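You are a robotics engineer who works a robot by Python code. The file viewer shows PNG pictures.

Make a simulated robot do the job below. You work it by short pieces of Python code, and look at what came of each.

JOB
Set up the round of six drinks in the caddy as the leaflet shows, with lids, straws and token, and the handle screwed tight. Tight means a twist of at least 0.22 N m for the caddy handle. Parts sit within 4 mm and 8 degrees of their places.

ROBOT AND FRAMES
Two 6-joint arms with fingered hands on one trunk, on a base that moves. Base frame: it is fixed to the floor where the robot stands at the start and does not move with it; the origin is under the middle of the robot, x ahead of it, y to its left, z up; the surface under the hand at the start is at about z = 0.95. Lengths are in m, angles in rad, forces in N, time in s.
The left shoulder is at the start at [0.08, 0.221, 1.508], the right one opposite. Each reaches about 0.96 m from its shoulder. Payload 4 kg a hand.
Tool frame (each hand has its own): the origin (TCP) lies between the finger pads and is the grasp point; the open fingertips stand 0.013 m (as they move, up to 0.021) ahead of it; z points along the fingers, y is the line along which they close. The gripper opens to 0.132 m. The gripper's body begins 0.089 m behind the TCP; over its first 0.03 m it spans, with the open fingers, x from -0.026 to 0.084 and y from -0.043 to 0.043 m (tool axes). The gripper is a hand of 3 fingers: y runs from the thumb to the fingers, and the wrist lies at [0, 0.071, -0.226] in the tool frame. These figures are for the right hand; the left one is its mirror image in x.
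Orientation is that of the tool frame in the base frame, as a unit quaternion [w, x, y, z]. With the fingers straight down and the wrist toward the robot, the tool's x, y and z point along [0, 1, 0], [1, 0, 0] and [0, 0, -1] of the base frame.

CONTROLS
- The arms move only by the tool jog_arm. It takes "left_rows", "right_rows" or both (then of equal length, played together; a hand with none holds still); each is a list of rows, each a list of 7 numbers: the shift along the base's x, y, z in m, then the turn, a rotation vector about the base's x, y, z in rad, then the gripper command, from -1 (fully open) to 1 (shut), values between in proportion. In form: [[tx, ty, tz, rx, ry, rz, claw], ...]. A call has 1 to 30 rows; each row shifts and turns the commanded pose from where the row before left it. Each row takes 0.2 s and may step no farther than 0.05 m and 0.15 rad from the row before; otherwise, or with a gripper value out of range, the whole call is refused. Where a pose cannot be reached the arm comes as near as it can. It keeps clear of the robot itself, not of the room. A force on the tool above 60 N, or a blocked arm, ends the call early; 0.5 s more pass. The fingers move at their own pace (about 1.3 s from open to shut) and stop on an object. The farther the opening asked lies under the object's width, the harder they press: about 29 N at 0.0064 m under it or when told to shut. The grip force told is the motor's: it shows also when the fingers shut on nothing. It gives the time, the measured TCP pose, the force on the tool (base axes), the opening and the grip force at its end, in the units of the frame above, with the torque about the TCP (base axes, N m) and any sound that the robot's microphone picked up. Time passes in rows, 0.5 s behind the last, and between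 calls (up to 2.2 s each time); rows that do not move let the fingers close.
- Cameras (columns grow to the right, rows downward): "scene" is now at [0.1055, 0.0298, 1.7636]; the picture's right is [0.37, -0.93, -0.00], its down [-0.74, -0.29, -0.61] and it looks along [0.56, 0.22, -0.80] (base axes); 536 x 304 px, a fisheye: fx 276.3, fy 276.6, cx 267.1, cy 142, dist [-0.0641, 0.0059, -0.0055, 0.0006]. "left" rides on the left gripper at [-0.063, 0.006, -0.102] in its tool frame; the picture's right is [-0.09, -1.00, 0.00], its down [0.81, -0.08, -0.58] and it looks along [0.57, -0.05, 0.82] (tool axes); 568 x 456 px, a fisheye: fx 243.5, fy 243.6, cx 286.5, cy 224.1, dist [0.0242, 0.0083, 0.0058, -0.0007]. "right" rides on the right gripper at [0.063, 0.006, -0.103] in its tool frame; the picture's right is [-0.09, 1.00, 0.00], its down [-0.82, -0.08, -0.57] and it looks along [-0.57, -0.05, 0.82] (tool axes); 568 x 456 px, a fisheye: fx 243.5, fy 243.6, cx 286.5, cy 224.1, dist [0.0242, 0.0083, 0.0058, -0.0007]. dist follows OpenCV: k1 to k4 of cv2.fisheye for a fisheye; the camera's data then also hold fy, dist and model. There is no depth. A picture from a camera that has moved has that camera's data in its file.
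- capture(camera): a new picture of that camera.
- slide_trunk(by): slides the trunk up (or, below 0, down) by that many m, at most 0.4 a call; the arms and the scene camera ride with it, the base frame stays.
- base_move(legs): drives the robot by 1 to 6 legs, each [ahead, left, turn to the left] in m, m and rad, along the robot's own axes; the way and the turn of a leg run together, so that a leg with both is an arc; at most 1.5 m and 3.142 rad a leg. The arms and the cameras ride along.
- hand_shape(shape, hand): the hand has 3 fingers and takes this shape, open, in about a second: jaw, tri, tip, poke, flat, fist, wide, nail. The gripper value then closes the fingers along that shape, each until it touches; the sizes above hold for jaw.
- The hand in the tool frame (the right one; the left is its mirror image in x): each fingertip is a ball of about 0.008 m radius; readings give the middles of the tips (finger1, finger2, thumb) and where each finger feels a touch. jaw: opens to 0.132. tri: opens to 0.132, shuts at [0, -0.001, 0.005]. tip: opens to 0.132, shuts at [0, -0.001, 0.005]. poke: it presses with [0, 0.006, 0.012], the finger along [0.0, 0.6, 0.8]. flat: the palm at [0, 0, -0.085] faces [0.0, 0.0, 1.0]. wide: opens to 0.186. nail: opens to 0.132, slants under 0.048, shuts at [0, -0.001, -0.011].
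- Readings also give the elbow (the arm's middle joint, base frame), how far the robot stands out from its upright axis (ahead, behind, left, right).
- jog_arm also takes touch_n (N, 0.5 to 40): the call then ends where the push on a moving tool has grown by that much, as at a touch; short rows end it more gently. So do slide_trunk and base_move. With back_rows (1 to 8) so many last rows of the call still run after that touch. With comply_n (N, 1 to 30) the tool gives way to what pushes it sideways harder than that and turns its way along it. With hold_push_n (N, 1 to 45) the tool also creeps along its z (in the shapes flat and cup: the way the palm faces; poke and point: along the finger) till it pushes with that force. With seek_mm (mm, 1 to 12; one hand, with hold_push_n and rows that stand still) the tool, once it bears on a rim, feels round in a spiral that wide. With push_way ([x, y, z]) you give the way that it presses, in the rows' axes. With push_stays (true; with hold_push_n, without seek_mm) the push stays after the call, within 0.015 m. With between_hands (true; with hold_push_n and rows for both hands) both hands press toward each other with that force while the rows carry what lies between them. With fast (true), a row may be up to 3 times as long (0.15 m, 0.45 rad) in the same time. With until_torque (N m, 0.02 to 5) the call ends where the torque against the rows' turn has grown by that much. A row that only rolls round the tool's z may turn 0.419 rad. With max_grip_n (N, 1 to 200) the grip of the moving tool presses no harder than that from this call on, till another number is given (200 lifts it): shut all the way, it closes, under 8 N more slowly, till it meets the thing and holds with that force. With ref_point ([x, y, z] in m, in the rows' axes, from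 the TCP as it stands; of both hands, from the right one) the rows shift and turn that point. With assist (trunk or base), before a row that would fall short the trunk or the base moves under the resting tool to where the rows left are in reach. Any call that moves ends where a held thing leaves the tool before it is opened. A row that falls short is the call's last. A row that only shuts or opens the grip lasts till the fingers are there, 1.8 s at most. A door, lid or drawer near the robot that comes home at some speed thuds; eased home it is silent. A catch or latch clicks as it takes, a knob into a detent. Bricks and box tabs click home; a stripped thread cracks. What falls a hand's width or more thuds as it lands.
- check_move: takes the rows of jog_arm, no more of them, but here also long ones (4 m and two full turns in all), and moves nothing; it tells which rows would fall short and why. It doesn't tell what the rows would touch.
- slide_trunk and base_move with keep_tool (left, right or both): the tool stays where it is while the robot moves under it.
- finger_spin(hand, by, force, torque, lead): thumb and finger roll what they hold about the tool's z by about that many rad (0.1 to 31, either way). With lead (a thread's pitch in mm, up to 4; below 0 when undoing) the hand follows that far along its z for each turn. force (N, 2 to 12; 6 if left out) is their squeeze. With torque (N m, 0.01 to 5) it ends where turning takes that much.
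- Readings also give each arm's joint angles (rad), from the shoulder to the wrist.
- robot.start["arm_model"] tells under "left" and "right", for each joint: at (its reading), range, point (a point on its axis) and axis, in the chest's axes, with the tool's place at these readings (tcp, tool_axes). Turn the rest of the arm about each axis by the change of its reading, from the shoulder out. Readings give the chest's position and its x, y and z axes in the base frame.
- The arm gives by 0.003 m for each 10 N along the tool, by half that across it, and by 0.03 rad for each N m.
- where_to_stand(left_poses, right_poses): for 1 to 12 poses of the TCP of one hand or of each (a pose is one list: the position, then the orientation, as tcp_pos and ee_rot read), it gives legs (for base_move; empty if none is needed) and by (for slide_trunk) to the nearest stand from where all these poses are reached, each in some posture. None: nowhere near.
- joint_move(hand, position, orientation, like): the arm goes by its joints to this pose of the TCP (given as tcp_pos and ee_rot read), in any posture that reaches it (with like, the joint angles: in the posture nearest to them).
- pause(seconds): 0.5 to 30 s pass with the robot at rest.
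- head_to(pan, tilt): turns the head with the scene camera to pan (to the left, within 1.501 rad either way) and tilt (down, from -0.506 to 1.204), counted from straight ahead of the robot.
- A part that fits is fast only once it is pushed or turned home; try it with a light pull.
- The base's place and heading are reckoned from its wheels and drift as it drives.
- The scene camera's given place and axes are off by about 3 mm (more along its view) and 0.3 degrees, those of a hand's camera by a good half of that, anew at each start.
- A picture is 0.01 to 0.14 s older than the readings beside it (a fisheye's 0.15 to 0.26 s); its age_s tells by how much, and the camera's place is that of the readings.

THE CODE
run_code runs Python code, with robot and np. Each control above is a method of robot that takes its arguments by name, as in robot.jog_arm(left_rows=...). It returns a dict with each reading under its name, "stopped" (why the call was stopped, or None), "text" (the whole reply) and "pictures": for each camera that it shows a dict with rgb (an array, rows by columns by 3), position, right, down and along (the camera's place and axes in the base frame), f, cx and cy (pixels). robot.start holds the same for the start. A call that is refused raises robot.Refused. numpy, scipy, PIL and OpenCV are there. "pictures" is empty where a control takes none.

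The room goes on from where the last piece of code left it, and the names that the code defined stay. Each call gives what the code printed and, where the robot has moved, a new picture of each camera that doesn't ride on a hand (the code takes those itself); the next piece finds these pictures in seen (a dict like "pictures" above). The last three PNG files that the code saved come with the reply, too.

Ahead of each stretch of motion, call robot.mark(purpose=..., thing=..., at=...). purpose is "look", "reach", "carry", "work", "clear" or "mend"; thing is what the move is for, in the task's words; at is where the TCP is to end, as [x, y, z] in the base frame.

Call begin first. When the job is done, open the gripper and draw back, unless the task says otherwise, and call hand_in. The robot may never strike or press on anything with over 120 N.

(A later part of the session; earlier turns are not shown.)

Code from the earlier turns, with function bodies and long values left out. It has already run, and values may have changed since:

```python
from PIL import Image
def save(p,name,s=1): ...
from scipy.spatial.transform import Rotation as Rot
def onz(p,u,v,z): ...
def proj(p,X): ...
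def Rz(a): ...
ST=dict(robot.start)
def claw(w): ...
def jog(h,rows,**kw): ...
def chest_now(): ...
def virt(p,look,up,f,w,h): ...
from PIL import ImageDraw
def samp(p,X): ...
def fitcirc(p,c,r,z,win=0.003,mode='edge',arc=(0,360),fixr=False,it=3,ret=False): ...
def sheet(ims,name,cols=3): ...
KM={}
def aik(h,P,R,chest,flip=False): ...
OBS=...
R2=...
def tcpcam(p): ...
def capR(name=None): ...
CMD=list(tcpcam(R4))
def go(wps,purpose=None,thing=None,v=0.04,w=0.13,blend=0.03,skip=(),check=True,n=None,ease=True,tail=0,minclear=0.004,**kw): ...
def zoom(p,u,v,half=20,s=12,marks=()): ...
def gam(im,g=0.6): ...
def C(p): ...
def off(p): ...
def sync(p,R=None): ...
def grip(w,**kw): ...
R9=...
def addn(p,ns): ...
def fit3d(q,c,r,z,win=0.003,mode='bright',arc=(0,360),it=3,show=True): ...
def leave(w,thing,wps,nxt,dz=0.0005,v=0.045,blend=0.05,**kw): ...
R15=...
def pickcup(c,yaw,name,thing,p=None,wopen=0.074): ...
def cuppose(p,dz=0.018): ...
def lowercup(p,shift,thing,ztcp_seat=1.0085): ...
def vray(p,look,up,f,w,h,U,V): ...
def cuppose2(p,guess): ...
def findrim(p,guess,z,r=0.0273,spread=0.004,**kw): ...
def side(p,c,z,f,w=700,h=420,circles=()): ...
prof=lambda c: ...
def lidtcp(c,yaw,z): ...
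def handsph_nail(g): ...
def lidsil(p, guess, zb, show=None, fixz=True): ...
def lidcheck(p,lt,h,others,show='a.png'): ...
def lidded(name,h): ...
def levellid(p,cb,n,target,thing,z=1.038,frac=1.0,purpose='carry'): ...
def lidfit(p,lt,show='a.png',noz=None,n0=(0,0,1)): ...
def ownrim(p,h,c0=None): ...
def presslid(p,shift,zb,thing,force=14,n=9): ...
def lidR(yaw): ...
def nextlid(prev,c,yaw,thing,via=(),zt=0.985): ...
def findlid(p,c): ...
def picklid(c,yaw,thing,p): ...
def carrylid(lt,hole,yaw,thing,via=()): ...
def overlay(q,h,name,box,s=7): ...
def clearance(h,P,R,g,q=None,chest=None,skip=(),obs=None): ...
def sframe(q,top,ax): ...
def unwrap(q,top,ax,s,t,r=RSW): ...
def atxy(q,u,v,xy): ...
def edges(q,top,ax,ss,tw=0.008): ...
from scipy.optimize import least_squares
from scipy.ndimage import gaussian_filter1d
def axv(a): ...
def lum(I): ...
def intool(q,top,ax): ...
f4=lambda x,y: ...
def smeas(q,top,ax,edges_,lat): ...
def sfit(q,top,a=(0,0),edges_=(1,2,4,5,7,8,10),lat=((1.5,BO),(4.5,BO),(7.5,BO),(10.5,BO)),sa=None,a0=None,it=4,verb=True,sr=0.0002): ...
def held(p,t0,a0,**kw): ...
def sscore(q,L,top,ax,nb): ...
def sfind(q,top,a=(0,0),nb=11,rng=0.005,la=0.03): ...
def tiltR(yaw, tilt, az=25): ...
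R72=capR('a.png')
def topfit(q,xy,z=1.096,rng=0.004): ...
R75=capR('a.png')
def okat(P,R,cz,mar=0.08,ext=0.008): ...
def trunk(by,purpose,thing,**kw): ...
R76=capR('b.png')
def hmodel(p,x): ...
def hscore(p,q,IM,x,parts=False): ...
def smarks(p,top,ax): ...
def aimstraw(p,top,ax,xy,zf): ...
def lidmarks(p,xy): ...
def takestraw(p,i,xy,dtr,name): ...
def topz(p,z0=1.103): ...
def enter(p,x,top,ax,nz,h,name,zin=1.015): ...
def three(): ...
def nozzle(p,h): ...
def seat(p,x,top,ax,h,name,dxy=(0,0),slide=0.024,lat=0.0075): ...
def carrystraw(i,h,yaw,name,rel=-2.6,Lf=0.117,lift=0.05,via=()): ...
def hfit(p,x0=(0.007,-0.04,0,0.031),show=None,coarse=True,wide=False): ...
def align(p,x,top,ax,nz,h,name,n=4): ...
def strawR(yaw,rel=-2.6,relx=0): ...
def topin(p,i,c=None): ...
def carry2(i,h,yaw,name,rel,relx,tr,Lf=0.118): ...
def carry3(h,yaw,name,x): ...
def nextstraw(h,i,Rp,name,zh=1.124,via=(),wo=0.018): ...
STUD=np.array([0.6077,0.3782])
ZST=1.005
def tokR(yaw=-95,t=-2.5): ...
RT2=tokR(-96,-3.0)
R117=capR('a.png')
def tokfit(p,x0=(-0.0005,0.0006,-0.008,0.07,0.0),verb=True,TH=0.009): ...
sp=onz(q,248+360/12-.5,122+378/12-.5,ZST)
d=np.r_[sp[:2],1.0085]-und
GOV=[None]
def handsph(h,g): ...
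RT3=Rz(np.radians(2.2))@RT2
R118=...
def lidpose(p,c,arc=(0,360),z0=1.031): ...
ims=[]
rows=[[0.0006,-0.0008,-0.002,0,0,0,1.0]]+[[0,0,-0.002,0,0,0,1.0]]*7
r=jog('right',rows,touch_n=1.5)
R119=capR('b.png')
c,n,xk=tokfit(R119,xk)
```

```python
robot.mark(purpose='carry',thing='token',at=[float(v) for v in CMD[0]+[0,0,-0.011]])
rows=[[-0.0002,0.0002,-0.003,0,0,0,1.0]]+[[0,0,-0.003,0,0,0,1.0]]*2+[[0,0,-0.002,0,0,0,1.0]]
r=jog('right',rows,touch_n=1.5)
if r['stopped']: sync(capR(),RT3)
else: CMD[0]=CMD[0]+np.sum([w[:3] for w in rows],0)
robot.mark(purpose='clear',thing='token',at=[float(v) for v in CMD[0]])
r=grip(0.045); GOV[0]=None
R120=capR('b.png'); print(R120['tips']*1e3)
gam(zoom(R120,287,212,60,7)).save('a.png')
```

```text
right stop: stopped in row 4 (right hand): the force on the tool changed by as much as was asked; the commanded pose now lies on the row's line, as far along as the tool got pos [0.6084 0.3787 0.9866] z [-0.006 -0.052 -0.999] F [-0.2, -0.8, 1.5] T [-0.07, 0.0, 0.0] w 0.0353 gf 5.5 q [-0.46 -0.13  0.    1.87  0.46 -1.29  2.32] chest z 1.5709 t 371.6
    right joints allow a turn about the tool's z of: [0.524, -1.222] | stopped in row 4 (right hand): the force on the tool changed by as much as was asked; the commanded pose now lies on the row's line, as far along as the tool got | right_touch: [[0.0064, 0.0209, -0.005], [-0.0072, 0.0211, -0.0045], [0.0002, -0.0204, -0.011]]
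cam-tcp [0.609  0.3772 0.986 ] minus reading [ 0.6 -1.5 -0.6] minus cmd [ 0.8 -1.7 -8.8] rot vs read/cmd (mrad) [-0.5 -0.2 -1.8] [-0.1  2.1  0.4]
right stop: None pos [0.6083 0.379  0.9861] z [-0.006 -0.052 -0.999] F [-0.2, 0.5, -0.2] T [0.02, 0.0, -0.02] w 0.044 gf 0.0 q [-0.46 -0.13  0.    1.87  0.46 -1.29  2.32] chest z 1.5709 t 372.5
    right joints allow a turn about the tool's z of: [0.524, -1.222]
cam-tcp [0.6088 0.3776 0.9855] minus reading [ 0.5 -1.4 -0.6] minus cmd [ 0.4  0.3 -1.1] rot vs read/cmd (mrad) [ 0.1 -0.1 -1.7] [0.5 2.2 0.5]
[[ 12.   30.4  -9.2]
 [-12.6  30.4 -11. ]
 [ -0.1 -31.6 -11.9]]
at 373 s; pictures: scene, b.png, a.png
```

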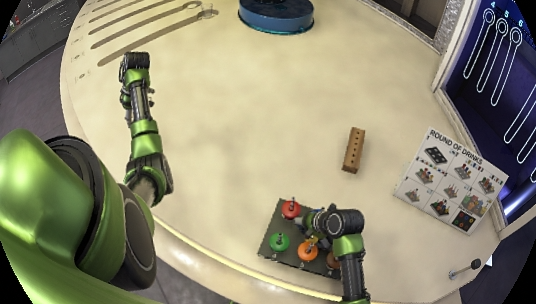

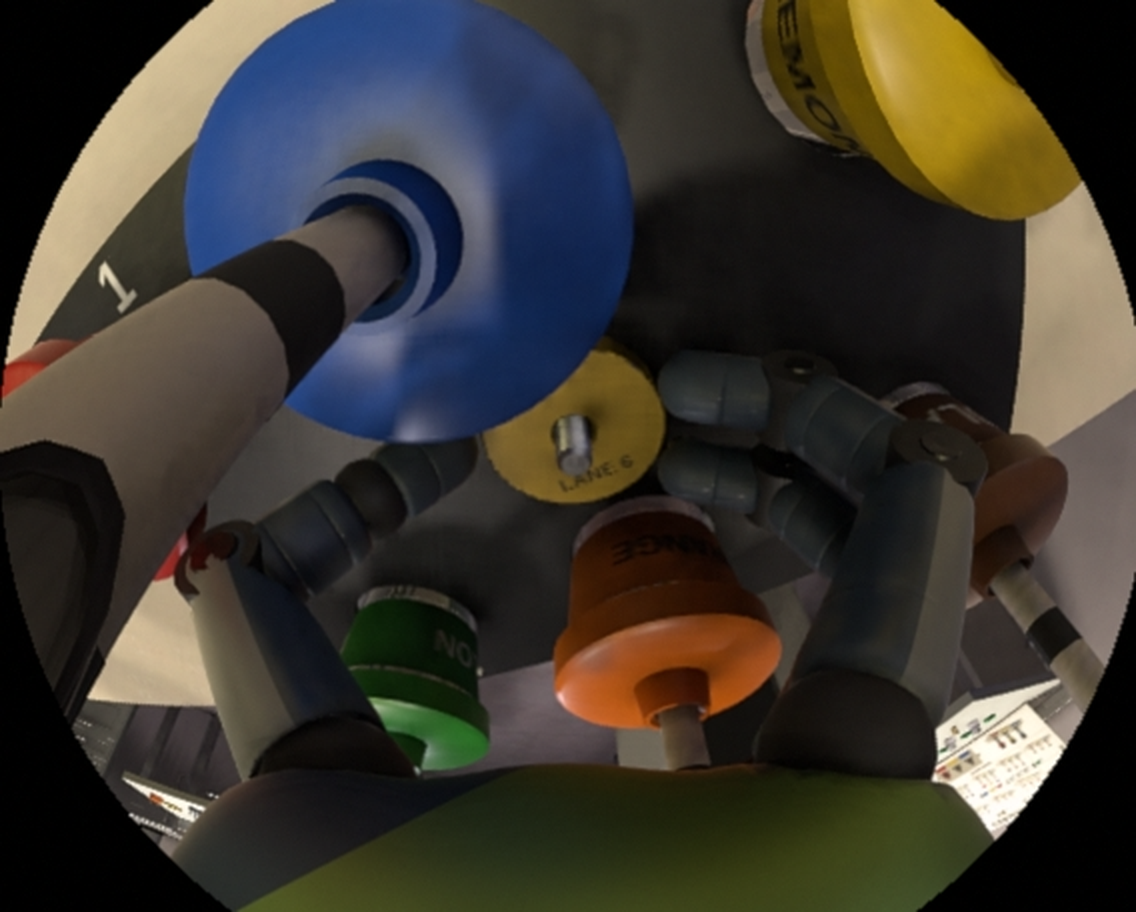

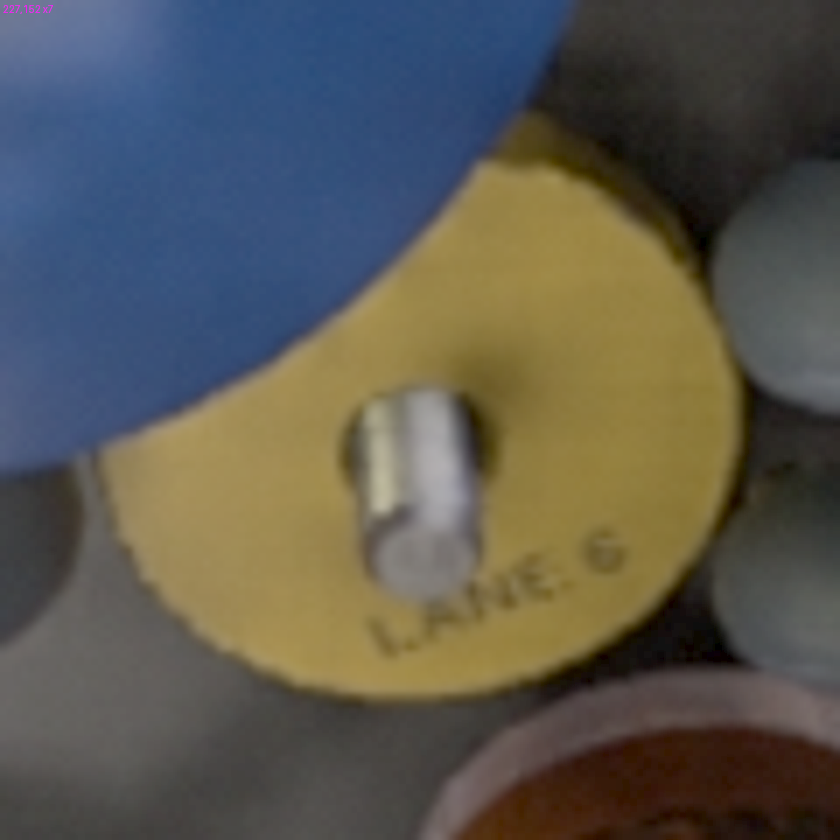

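```python
HD=np.array([0.765,-0.198]); ch=list(chest_now()); print(ch)
k=KM['right']; SH=Rz(ch[3])@k['S']+np.array(ch[:3]); print('shoulder',SH, k['rg'].round(2).tolist())
lane=np.array([np.cos(np.radians(-75.5)),np.sin(np.radians(-75.5))])
def yr(P,cz,mar=0.06,ch0_=None,t=-2):
    c=list(chest_now() if ch0_ is None else ch0_); c[2]=cz; ys=[]
    for y in range(-280,60,5):
        s=aik('right',P,tokR(y,t),c)
        if s is not None and s[1]>mar and s[3]>0.006: ys.append(y)
    seg=[]
    for y in ys:
        if seg and y-seg[-1][1]==5: seg[-1][1]=y
        else: seg.append([y,y])
    return seg
for cz in (1.571,1.585):
    print('chest',cz)
    print(' handle',yr(np.r_[HD,1.089],cz),yr(np.r_[HD,1.18],cz))
    for s_ in (0.3,0.22,0.15,0.08,0): print(' lane',s_,yr(np.r_[STUD+s_*lane,1.178],cz))
    for z in (1.15,1.14,1.13): print(' stud',z,yr(np.r_[STUD,z],cz))
for back in (0.1,0.2,0.25,0.3):
    c=list(ch); c[0]-=back*np.cos(0.25); c[1]-=back*np.sin(0.25); print('back',back,[yr(np.r_[STUD,z],1.585,ch0_=c) for z in (1.178,1.145,1.13)],'handle',yr(np.r_[HD,1.089],1.585,ch0_=c))
ims=[]
for p in (R72,R76,R75,R2,R9,R15):
    q=C(p); X=np.r_[HD,1.03]; d=X-q['position']; uv=proj(q,X); print(uv.round(0),np.linalg.norm(d).round(2))
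    ims.append(gam(Image.fromarray(virt(q,X,[0,0,1],np.linalg.norm(d)*2500,300,560))))
sheet(ims,'a.png',6)
```

```text
[0.2203, 0.2992, 1.5709, np.float64(0.24720999021852136)]
shoulder [0.3474 0.1015 1.571 ] [[-1.87, 1.87], [-1.15, 2.16], [0.0, 0.0], [0.03, 2.57], [-2.86, 2.86], [-2.01, 2.01], [-3.0, 3.0]]
chest 1.571
 handle [[-280, -230], [-205, -125], [50, 55]] [[-280, -230], [-200, -145]]
 lane 0.3 [[-235, -200], [-165, -130]]
 lane 0.22 [[-220, -185], [-155, -115]]
 lane 0.15 [[-210, -170], [-140, -105]]
 lane 0.08 [[-200, -160], [-130, -90]]
 lane 0 [[-190, -150], [-120, -75]]
 stud 1.15 [[-200, -150], [-120, -70]]
 stud 1.14 [[-200, -150], [-120, -65]]
 stud 1.13 [[-205, -145], [-120, -65]]
chest 1.585
 handle [[-280, -230], [-205, -120], [50, 55]] [[-280, -230], [-200, -140]]
 lane 0.3 [[-240, -195], [-170, -125]]
 lane 0.22 [[-225, -185], [-155, -110]]
 lane 0.15 [[-215, -170], [-140, -100]]
 lane 0.08 [[-205, -160], [-130, -85]]
 lane 0 [[-195, -150], [-120, -70]]
 stud 1.15 [[-200, -150], [-120, -65]]
 stud 1.14 [[-205, -145], [-120, -60]]
 stud 1.13 [[-205, -145], [-120, -60]]
back 0.1 [[[-210, -155], [-125, -70]], [[-215, -155], [-125, -60]], [[-220, -155], [-125, -60]]] handle [[-280, -220], [-195, -100], [40, 55]]
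back 0.2 [[[-230, -160], [-130, -60]], [[-235, -160], [-130, -55]], [[-240, -160], [-130, -50]]] handle [[-280, -215], [-190, -115]]
back 0.25 [[[-240, -160], [-130, -55]], [[-245, -160], [-135, -45]], [[-250, -160], [-135, -40]]] handle [[-245, -210], [-190, -150]]
back 0.3 [[[-260, -160], [-135, -35]], [[-260, -160], [-135, -35]], [[-255, -160], [-135, -40]]] handle []
[587. 249.] 0.67
[566. 228.] 0.7
[600. 261.] 0.67
[437.  43.] 0.28
[378. 257.] 0.19
[504. 232.] 0.24
at 373 s; pictures: a.png
```

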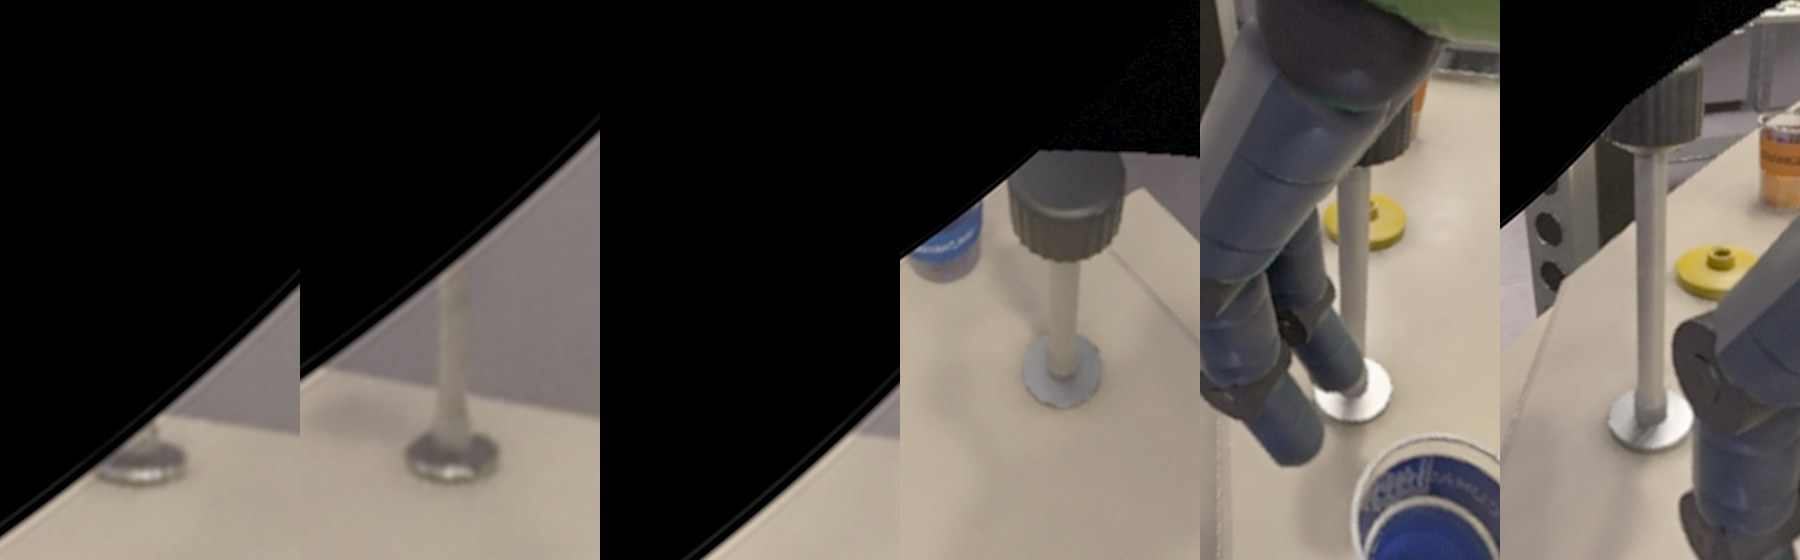

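```python
OBS['handle']=(HD[0],HD[1],0.02,1.112)
RH=tokR(-172,-2.5); GKN=np.array([0,0.0012,-0.011])   # knob axis at the tips' level
hov=np.r_[HD,1.145]-RH@GKN
P0=CMD[0]; g=claw(0.045)
wps=[(P0+[0,0,0.06],RT3,g),(np.r_[P0[:2],1.135],RT3,g),(np.r_[STUD+0.15*lane,1.14],tokR(-122),g),(np.r_[STUD+0.3*lane,1.14],tokR(-146),g),(hov,RH,claw(0.046))]
r=go(wps,'reach','handle',blend=0.02,skip=('table',),tail=3,minclear=0.001)
if r: R121=capR('a.png')
```

```text
24 rows; joint margin 0.19  ext 0.205 elbow z 1.19 dq 0.12 {'handle': (0.025, 23), 'red': (0.014, 0), 'blue': (0.015, 0), 'cola': (0.012, 0), 'orange': (0.006, 0), 'orange_n': (0.026, 0), 'st5': (0.024, 0), 'st2': (0.01, 0)}
right stop: None pos [ 0.7656 -0.1967  1.1341] z [-0.038 -0.007 -0.999] F [-0.5, 0.1, -0.5] T [0.03, -0.01, 0.02] w 0.045 gf 0.0 q [ 0.96  0.31  0.    1.78  0.48 -1.62  2.42] chest z 1.5719 t 378.0
    right joints allow a turn about the tool's z of: [0.524, -0.698]
cam-tcp [ 0.7662 -0.1972  1.1335] minus reading [ 0.6 -0.5 -0.6] minus cmd [ 0.5  0.7 -0.4] rot vs read/cmd (mrad) [-1.8  0.3  0.8] [-2.6 -5.2  4.2]
at 378 s; pictures: scene, a.png
```

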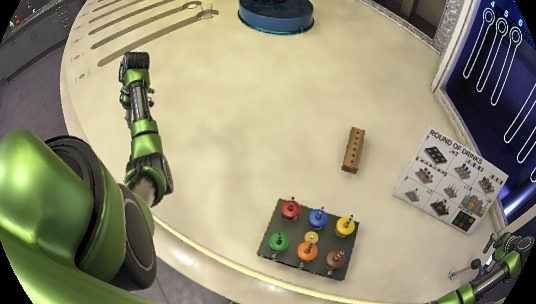

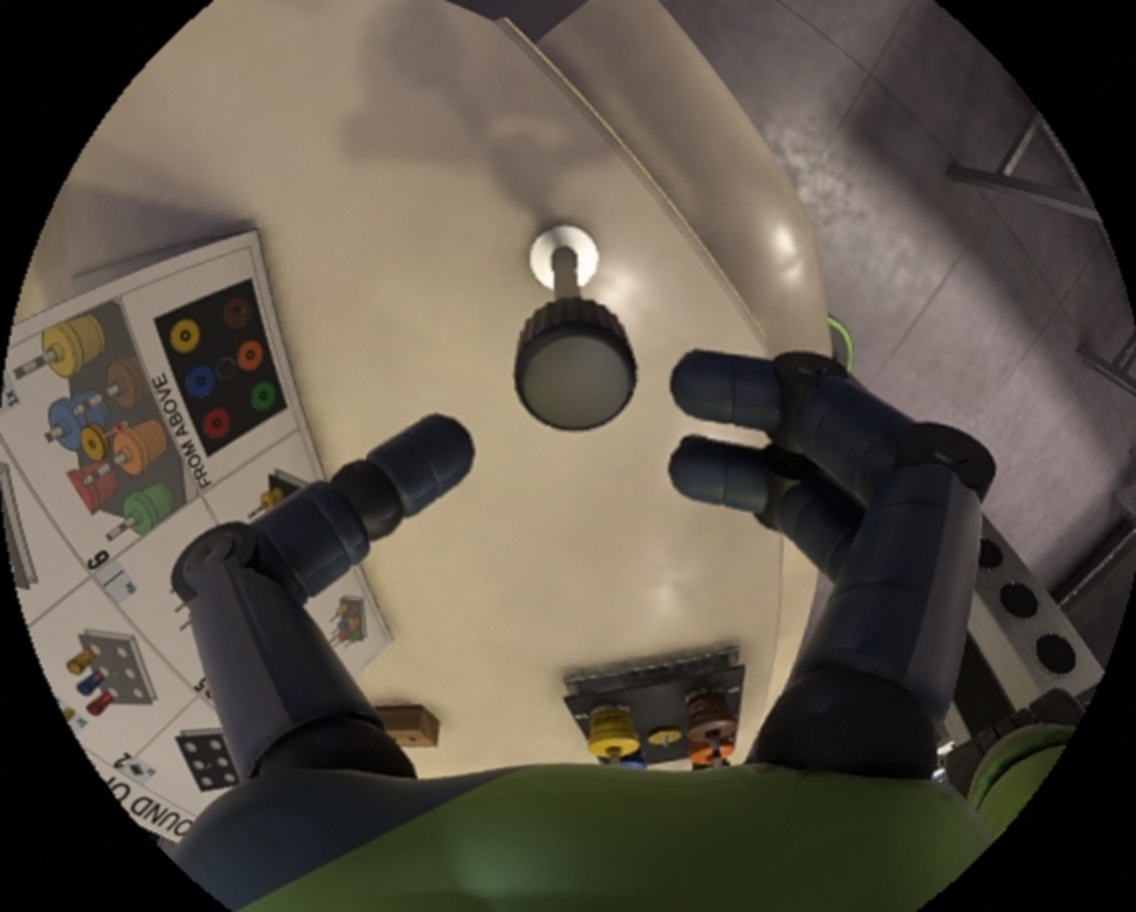

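```python
q=C(R121); P,R=tcpcam(R121)
ff=fitcirc(q,HD,0.019,0.953,win=0.004,mode='down',it=4); print('foot',ff)
for z in (1.100,1.105,1.110):
    fk_=fitcirc(q,ff[0],0.018,z,win=0.004,mode='up',it=4,arc=(20,170)); print('knob far rim at z',z,fk_)
v=q['position'][:2]-ff[0]; print('cam',q['position'],np.degrees(np.arctan2(v[1],v[0])))
ax_=np.array([np.r_[ff[0],z] for z in np.arange(0.95,1.1201,0.01)])
gam(zoom(R121,285,165,62,8,marks=proj(q,ax_)),0.5).save('a.png')
ims=[]
for p in (R2,R9,R15):
    qq=C(p); X=np.r_[ff[0],1.04]; d=X-qq['position']; im=gam(Image.fromarray(virt(qq,X,[0,0,1],np.linalg.norm(d)*4000,400,900)),0.5); dr=ImageDraw.Draw(im)
    z_=d/np.linalg.norm(d); x_=np.cross(z_,[0,0,1]); x_/=np.linalg.norm(x_); y_=np.cross(z_,x_); f_=np.linalg.norm(d)*4000
    for A in ax_:
        D=A-qq['position']; u=200+f_*(D@x_)/(D@z_); w=450+f_*(D@y_)/(D@z_); dr.line([u-4,w,u+4,w],fill=(0,255,255)); dr.text((u+90,w-5),'%.2f'%A[2],fill=(255,0,255))
    ims.append(im)
sheet(ims,'b.png',3)
```

```text
foot (array([ 0.7632, -0.1965]), np.float64(0.019595898414318212), np.float64(0.000153762693044332))
knob far rim at z 1.1 (array([ 0.7632, -0.1994]), np.float64(0.022230526675563713), np.float64(0.0010613610818979644))
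knob far rim at z 1.105 (array([ 0.7629, -0.1933]), np.float64(0.018404490033713274), np.float64(7.898321312339862e-05))
knob far rim at z 1.11 (array([ 0.7632, -0.1958]), np.float64(0.017705262176410906), np.float64(7.699356890157084e-05))
cam [ 0.7724 -0.259   1.2368] -81.63205711666501
at 378 s; pictures: a.png, b.png
```

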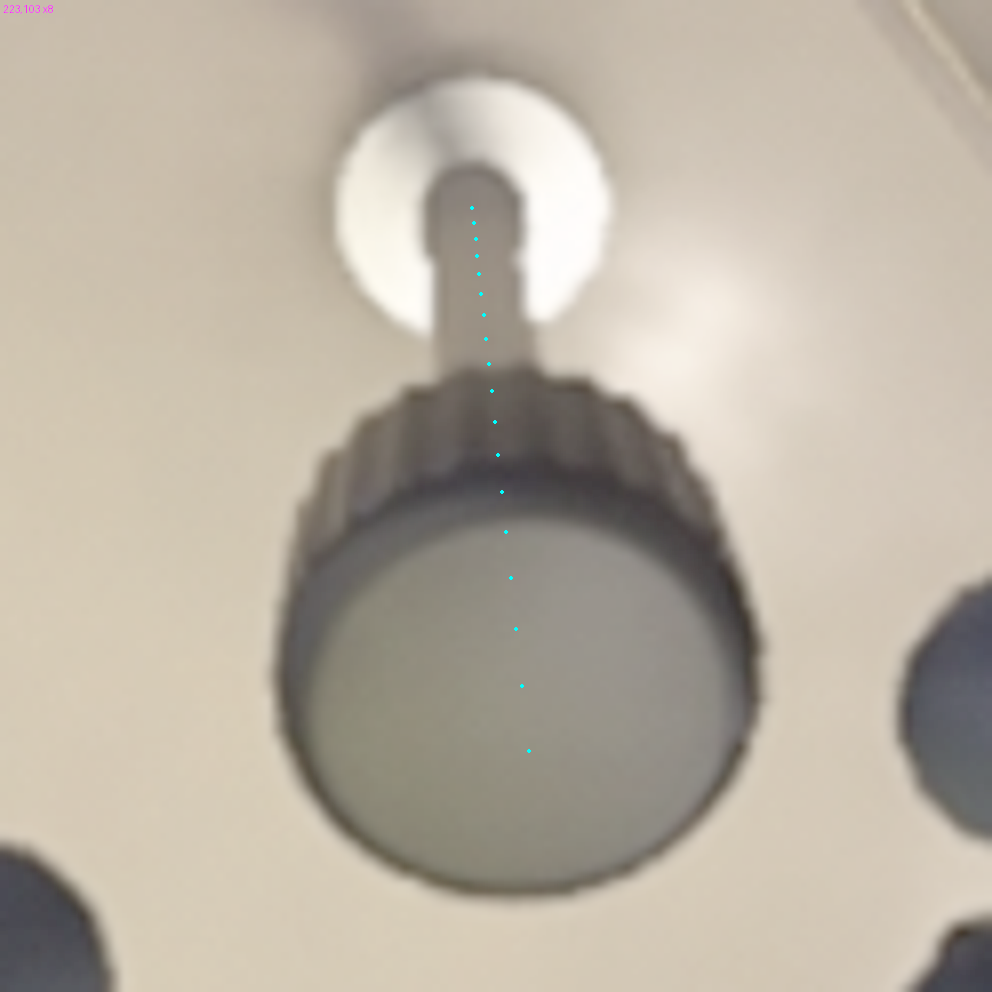

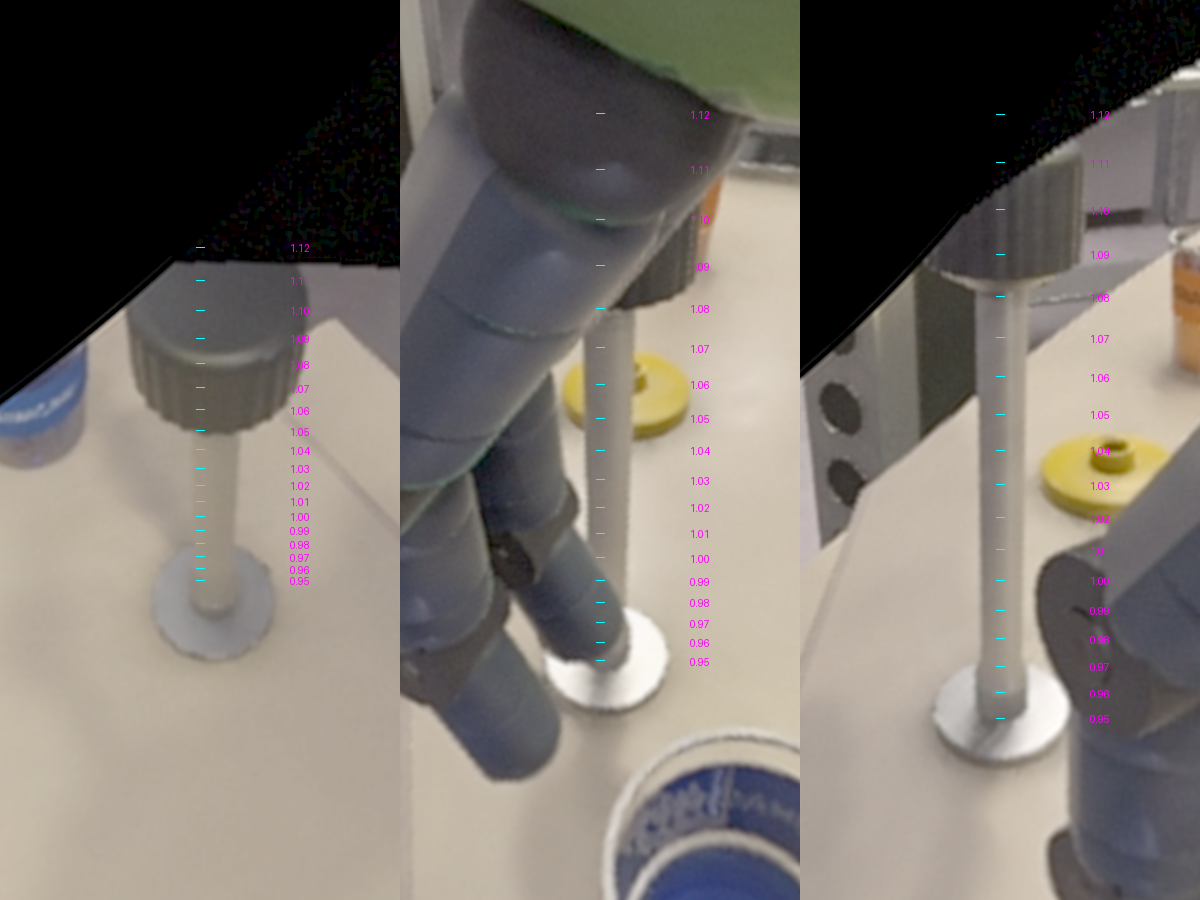

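```python
HD=np.array([0.7632,-0.1962]); GKN=np.array([0,0.001,-0.011])
d=np.r_[HD,1.0995]-R@GKN-P; print(d)
r=go([(CMD[0]+[d[0],d[1],-0.012],RH,claw(0.046)),(CMD[0]+d,RH,claw(0.044))],'reach','handle',v=0.018,blend=0.008,skip=('handle',),tail=1)
R122=capR()
def hdfit(p,foot0,verb=True):
    """foot disc centre in the base frame, its depth fixed by the handle's length"""
    q=C(p); P,R=tcpcam(p); f=fitcirc(q,foot0[:2],0.0196,foot0[2],win=0.004,mode='edge',it=4); X=np.r_[f[0],foot0[2]]
    if verb: print('foot',X.round(4),'r %.4f res %.5f'%f[1:3],'in tool',(R.T@(X-P)*1e3).round(1))
    return X
X=hdfit(R122,np.r_[HD,0.953]); P2,R2_=tcpcam(R122); print('axis at tips',(R2_.T@(np.r_[X[:2],P2[2]+0.011]-P2)*1e3).round(1))
save(R122,'a.png',2)
```

```text
[-0.0024  0.001  -0.0451]
6 rows; joint margin 0.41  ext 0.189 elbow z 1.22 dq 0.03 {}
right stop: None pos [ 0.7622 -0.1954  1.0882] z [-0.036 -0.008 -0.999] F [0.1, -0.5, 0.0] T [0.01, -0.01, 0.03] w 0.0444 gf 0.0 q [ 0.97  0.26  0.    1.71  0.48 -1.51  2.36] chest z 1.5719 t 379.5
    right joints allow a turn about the tool's z of: [0.524, -0.873]
cam-tcp [ 0.7639 -0.1942  1.0888] minus reading [1.7 1.2 0.6] minus cmd [ 0.6  2.7 -0.1] rot vs read/cmd (mrad) [ 0.8  1.8 -0.5] [-1.2 -5.1  4.4]
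foot [ 0.7646 -0.1953  0.953 ] r 0.0197 res 0.00016 in tool [  1.   -5.8 135.7]
axis at tips [  1.3  -0.1 -11. ]
at 380 s; pictures: scene, a.png
```

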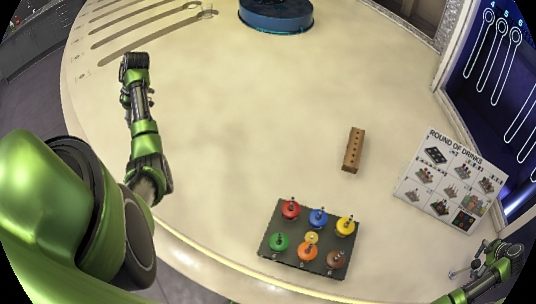

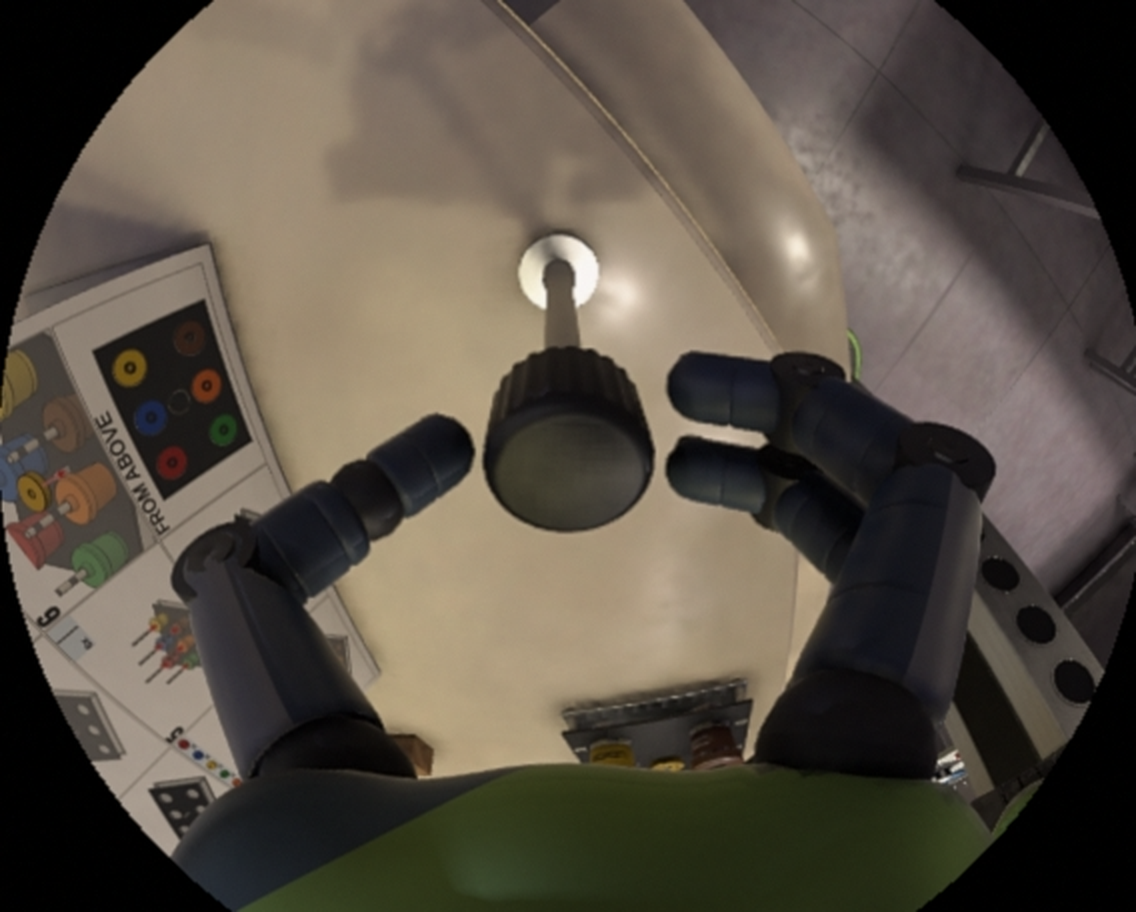

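```python
robot.mark(purpose='reach',thing='handle',at=[float(v) for v in CMD[0]])
r=grip(0.0,max_grip_n=12)
R123=capR(); print(R123['tips']*1e3); hdfit(R123,np.r_[X[:2],0.953])
if three() and 0.02<ST['right_width']<0.036:
    GOV[0]=claw(0.03)
    r=go([(CMD[0]+[0,0,0.025],RH,1.0)],'carry','handle',v=0.012,skip=('handle',),tail=3)
    R124=capR('a.png'); P2,R2_=tcpcam(R124); F0=R2_.T@(X-tcpcam(R122)[0]); hdfit(R124,P2+R2_@F0); print(ST['right_mean force'],R124['tips']*1e3)
```

```text
right stop: None pos [ 0.7622 -0.1959  1.088 ] z [-0.041 -0.007 -0.999] F [0.4, -1.0, -0.5] T [-0.04, 0.05, -0.02] w 0.0284 gf 8.6 q [ 0.97  0.26  0.    1.71  0.48 -1.51  2.36] chest z 1.5719 t 380.9
    right joints allow a turn about the tool's z of: [0.524, -0.873] | right_touch: [[0.0076, 0.0173, -0.0091], [-0.0078, 0.016, -0.0082], [0.001, -0.0159, -0.0127]]
cam-tcp [ 0.7638 -0.1947  1.0887] minus reading [1.6 1.2 0.7] minus cmd [ 0.5  2.2 -0.2] rot vs read/cmd (mrad) [-0.4 -1.9  2.3] [-1.3 -4.5  4.3]
[[ 11.8  23.6 -10.5]
 [-12.3  22.2 -10.9]
 [ -0.6 -23.3 -12. ]]
foot [ 0.7642 -0.1956  0.953 ] r 0.0197 res 0.00008 in tool [  0.7  -5.6 135.6]
touch [[0.0076, 0.0173, -0.0091], [-0.0078, 0.016, -0.0082], [0.001, -0.0159, -0.0127]]
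7 rows; joint margin 0.44  ext 0.191 elbow z 1.22 dq 0.02 {}
right stop: None pos [ 0.7631 -0.195   1.1151] z [-0.038 -0.007 -0.999] F [-0.2, -0.4, -1.2] T [-0.01, 0.01, -0.01] w 0.0284 gf 11.6 q [ 0.97  0.28  0.    1.76  0.48 -1.57  2.4 ] chest z 1.5719 t 382.4
    right joints allow a turn about the tool's z of: [0.524, -0.873] | right_touch: [[0.0078, 0.0168, -0.0096], [-0.0079, 0.0171, -0.0081], [0.0007, -0.0154, -0.0119]]
cam-tcp [ 0.7654 -0.1966  1.1158] minus reading [ 2.3 -1.6  0.7] minus cmd [2.1 0.3 1.9] rot vs read/cmd (mrad) [-1.5 -0.4 -1.8] [-2.2 -5.7  3.1]
foot [ 0.7689 -0.1965  0.9799] r 0.0199 res 0.00016 in tool [  0.1  -8.6 135.6]
[0.02, 0.28, -1.38] [[ 11.8  23.6 -10.5]
 [-12.3  22.2 -10.9]
 [ -0.3 -22.1 -12.4]]
at 382 s; pictures: scene, a.png
```

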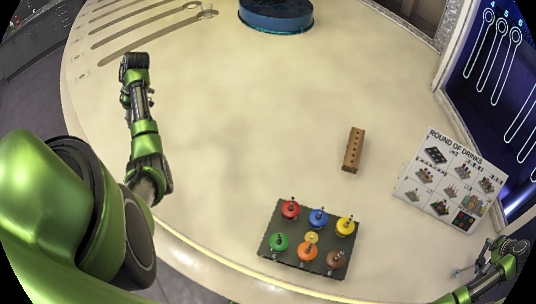

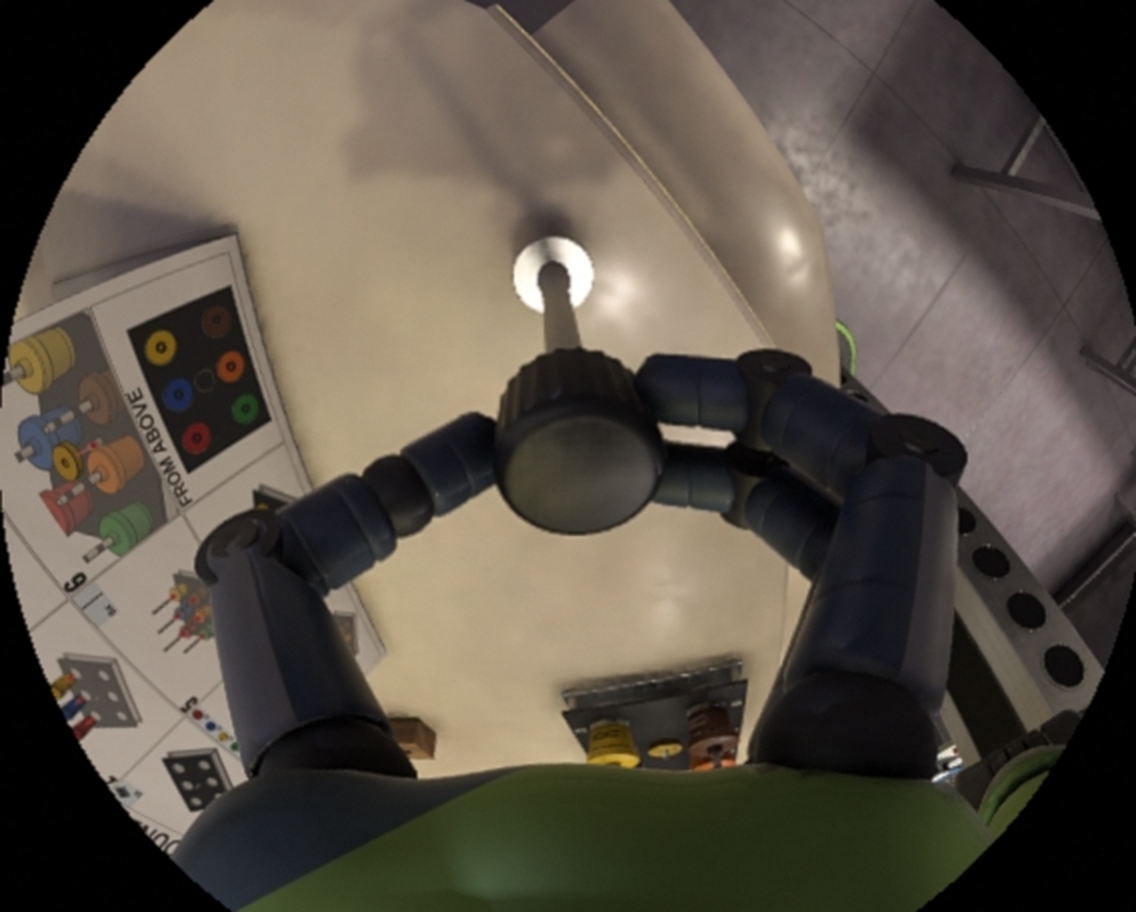

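```python
FT=np.array([0.0001,-0.0086,0.1386])  # underside of the foot in the tool frame
STUD=np.array([0.6076,0.3782]); OBS.pop('handle',None)
def hpose(xy,zf,yaw,t=-4.0):
    R=tokR(yaw,t); return (np.r_[xy,zf]-R@FT,R,1.0)
wps=[hpose(HD+[-0.01,0.03],1.03,-169),hpose(STUD+0.3*lane,1.04,-147),hpose(STUD+0.2*lane,1.04,-131),hpose(STUD+0.1*lane,1.039,-110),hpose(STUD+0.032*lane,1.038,-92)]
r=go(wps,'carry','handle',v=0.035,blend=0.03,tail=4)
if r:
    R125=capR('a.png'); P2,R2_=tcpcam(R125); X=hdfit(R125,P2+R2_@(FT-[0,0,0.003]))
    q=C(R125); uv=proj(q,np.r_[STUD,ZST]); gam(zoom(R125,*uv,40,10,marks=[uv])).save('b.png')
```

```text
23 rows; joint margin 0.13 (12, array([ 0.05, -0.08,  2.43,  0.4 , -1.82,  2.65])) ext 0.212 elbow z 1.20 dq 0.11 {}
right stop: None pos [0.615  0.3483 1.1776] z [-0.005 -0.068 -0.998] F [-0.2, -0.1, -1.1] T [0.0, 0.01, 0.0] w 0.0274 gf 12.3 q [-0.38  0.03  0.    2.31  0.51 -1.87  2.51] chest z 1.5722 t 387.9
    right joints allow a turn about the tool's z of: [0.524, -0.175] | right_touch: [[0.0083, 0.0169, -0.009], [-0.008, 0.0151, -0.0084], [0.0013, -0.0164, -0.0117]]
cam-tcp [0.615  0.3483 1.1764] minus reading [ 0.   0.  -1.2] minus cmd [-0.5  0.  -0.5] rot vs read/cmd (mrad) [-0.5 -0.1  1.5] [ 1.4  2.5 -1.7]
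foot [0.6171 0.3484 1.0405] r 0.0224 res 0.00098 in tool [  2.4  -9.4 135.5]
at 388 s; pictures: scene, a.png, b.png
```

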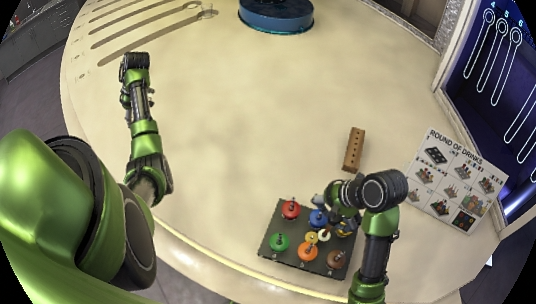

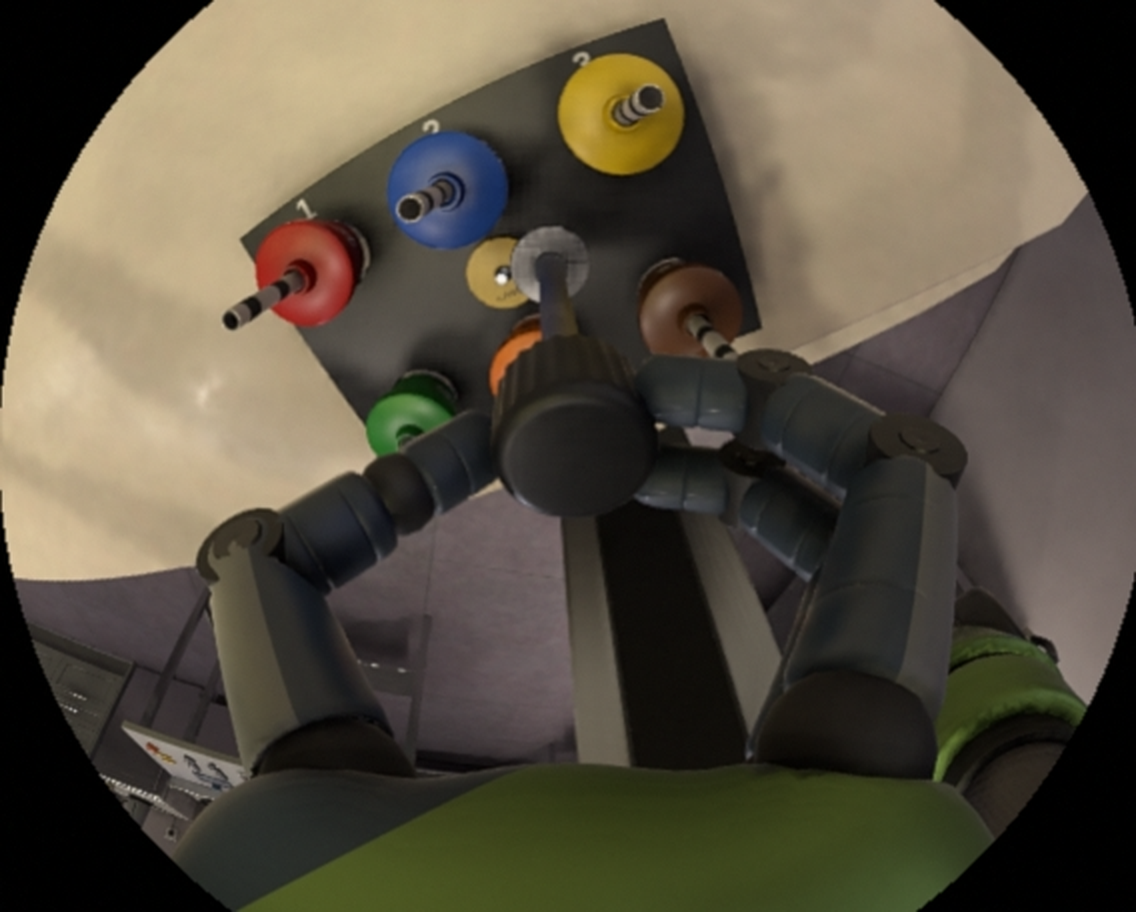

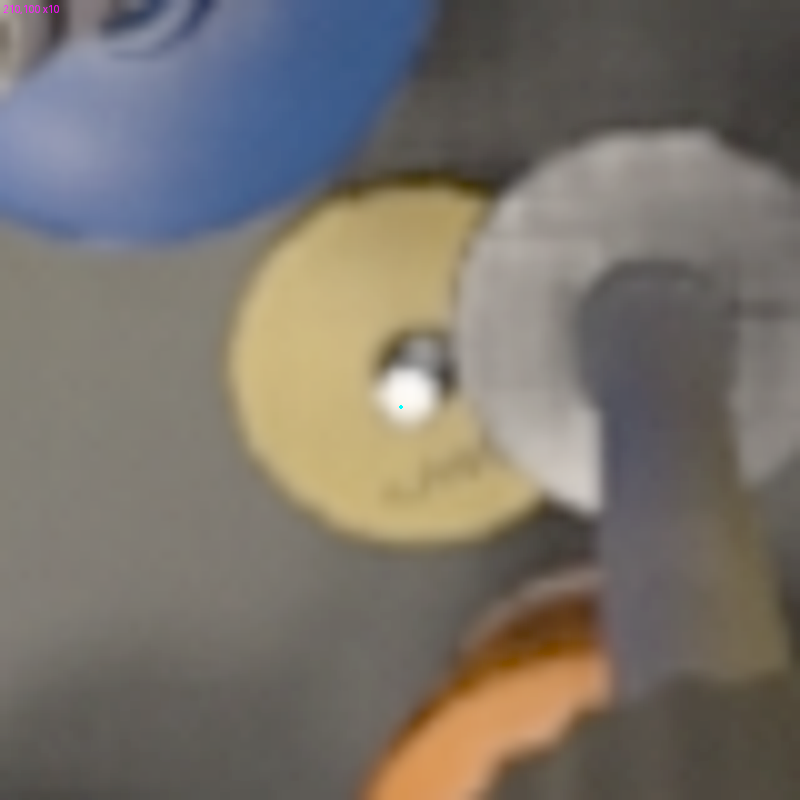

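```python
def handlefit(p,x0,verb=True,foot=True):
    """x: axis x,y at the tips' level, knob rim height above it, tilt x, tilt y (tool frame)"""
    P,R=tcpcam(p); q=C(p); x=np.array(x0,float)
    F=[(0.0175,np.radians(np.arange(135,226,3)),0.0),(0.0197,np.radians(np.r_[np.arange(-125,126,5)]),0.158)]
    def frame(x):
        n=np.array([x[3],x[4],1.]); n/=np.linalg.norm(n); e1=np.array([1,0,0])-n[0]*n; e1/=np.linalg.norm(e1)
        return P+R@(np.array([x[0],x[1],-0.011])-x[2]*n),R@e1,R@np.cross(n,e1),R@n
    for it,w in enumerate((0.005,0.003,0.0015,0.0015)):
        c,e1,e2,n=frame(x); E=[]
        for r0,aa,h in F:
            ww=w*(1.2 if h else 1); rs=np.linspace(r0-ww,r0+ww,61); X=c+h*n+rs[None,:,None]*(np.cos(aa)[:,None,None]*e1+np.sin(aa)[:,None,None]*e2); I=samp(q,X)
            g=np.linalg.norm(gaussian_filter1d(np.log(I.clip(0,255)+15),2,axis=1,order=1),axis=-1); j=g[:,2:-2].argmax(1)+2; E.append(X[np.arange(len(aa)),j]-q['position'])
        def res(y):
            c,e1,e2,n=frame(y); o=[]
            for D,(r0,_,h) in zip(E,F):
                cc=c+h*n; X=q['position']+D*(((cc-q['position'])@n)/(D@n))[:,None]; o.append((np.linalg.norm(X-cc,axis=1)-r0)/0.0003)
            return np.r_[np.concatenate(o),(y[0]-0.0)/0.0001]
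        s=least_squares(res,x,loss='cauchy',x_scale=[1e-3]*3+[1e-2]*2); x=s.x
    c,e1,e2,n=frame(x); th=np.arange(0,6.28,0.25); cc=np.cos(th)[:,None]*e1+np.sin(th)[:,None]*e2
    handlefit.m=np.r_[proj(q,c+0.0175*cc),proj(q,c+0.158*n+0.0197*cc)]
    und=c+0.161*n
    if verb: print('axis at tips',(x[:2]*1e3).round(1),'rim %.1f mm above tips'%(x[2]*1e3),'tilt x %.2f y %.2f'%tuple(np.degrees(x[3:5])),'res %.2f'%np.median(np.abs(s.fun)),'underside',und.round(4),'n',n.round(3))
    return und,n,x
ims=[]
for p,x0 in ((R123,(0,0.001,0.0115,0,-0.045)),(R124,(0,0.002,0.011,0,-0.07)),(R125,(0,0.001,0.006,0.02,-0.075))):
    und,n,xh=handlefit(p,x0); ims.append(gam(zoom(p,285,190,85,4,marks=handlefit.m)))
sheet(ims,'a.png',3)
q=C(R125); sp=onz(q,210+408/10-.5,100+396/10-.5,ZST); print('stud',sp, fitcirc(q,sp,0.022,0.991,win=0.003,mode='chroma',arc=(0,200)), R125['tips']*1e3)
```

```text
axis at tips [0.  1.4] rim 12.1 mm above tips tilt x 0.45 y -2.74 res 0.37 underside [ 0.7643 -0.1961  0.9509] n [ 0.01  -0.009 -1.   ]
axis at tips [0. 2.] rim 12.4 mm above tips tilt x 0.36 y -4.13 res 0.36 underside [ 0.769  -0.1974  0.9783] n [ 0.035 -0.004 -0.999]
axis at tips [0.  2.9] rim 6.8 mm above tips tilt x 2.09 y -4.77 res 0.75 underside [0.6203 0.3483 1.0334] n [ 0.034  0.013 -0.999]
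stud [0.6087 0.3772 1.005 ] (array([0.6085, 0.3768]), np.float64(0.02369879269182513), np.float64(9.481959813685721e-05)) [[ 11.8  23.6 -10.5]
 [-12.6  19.7 -10.7]
 [ -0.1 -23.4 -11.8]]
at 388 s; pictures: none, as the robot has not moved
```

```python
def aimhandle(p,und,n,xy,zf,yaw=0):
    P,R=tcpcam(p); Q=Rz(np.radians(yaw))@Rot.from_rotvec(np.cross(n,[0,0,-1.])).as_matrix(); Pn=np.r_[xy,zf]+Q@(P-und)
    return p['cmd'][0]+(Pn-P),Q@p['cmd'][1]
tokoff=np.array([0.6085,0.3768])-sp[:2]
Pn,Rn=aimhandle(R125,und,n,sp[:2],1.0105,yaw=8); print(Pn-CMD[0])
r=go([(CMD[0]+(Pn-CMD[0])*[0.85,0.85,0.5],Rn,1.0),(Pn,Rn,1.0)],'carry','handle',n=6,blend=0.01,tail=2)
R126=capR('b.png'); und,n,xh=handlefit(R126,xh); print(R126['tips']*1e3)
gam(zoom(R126,280,135,40,10,marks=handlefit.m)).save('a.png')
```

```text
[-0.0069  0.0308 -0.0228]
8 rows; joint margin 0.12 (3, array([-0.43,  0.08,  2.2 ,  0.55, -1.89,  2.44])) ext 0.318 elbow z 1.20 dq 0.03 {}
right stop: None pos [0.6086 0.3803 1.1552] z [-0.027 -0.09  -0.996] F [-0.5, 0.8, -1.0] T [0.01, 0.01, 0.01] w 0.0274 gf 11.6 q [-0.46  0.07  0.    2.18  0.54 -1.86  2.44] chest z 1.5722 t 389.6
    right joints allow a turn about the tool's z of: [0.698, -0.349] | right_touch: [[0.0077, 0.0175, -0.0089], [-0.0084, 0.0151, -0.008], [0.0015, -0.0158, -0.0105]]
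cam-tcp [0.6081 0.3811 1.154 ] minus reading [-0.5  0.8 -1.2] minus cmd [-0.6  2.  -0.1] rot vs read/cmd (mrad) [-0.7 -0.1 -0.7] [-2.9  2.7  3.5]
axis at tips [0.  2.3] rim 7.2 mm above tips tilt x 2.16 y -4.50 res 0.76 underside [0.6089 0.3785 1.0113] n [ 0.002 -0.008 -1.   ]
[[ 11.8  23.6 -10.5]
 [-12.6  19.7 -10.7]
 [ -0.1 -23.4 -11.8]]
at 390 s; pictures: scene, b.png, a.png
```

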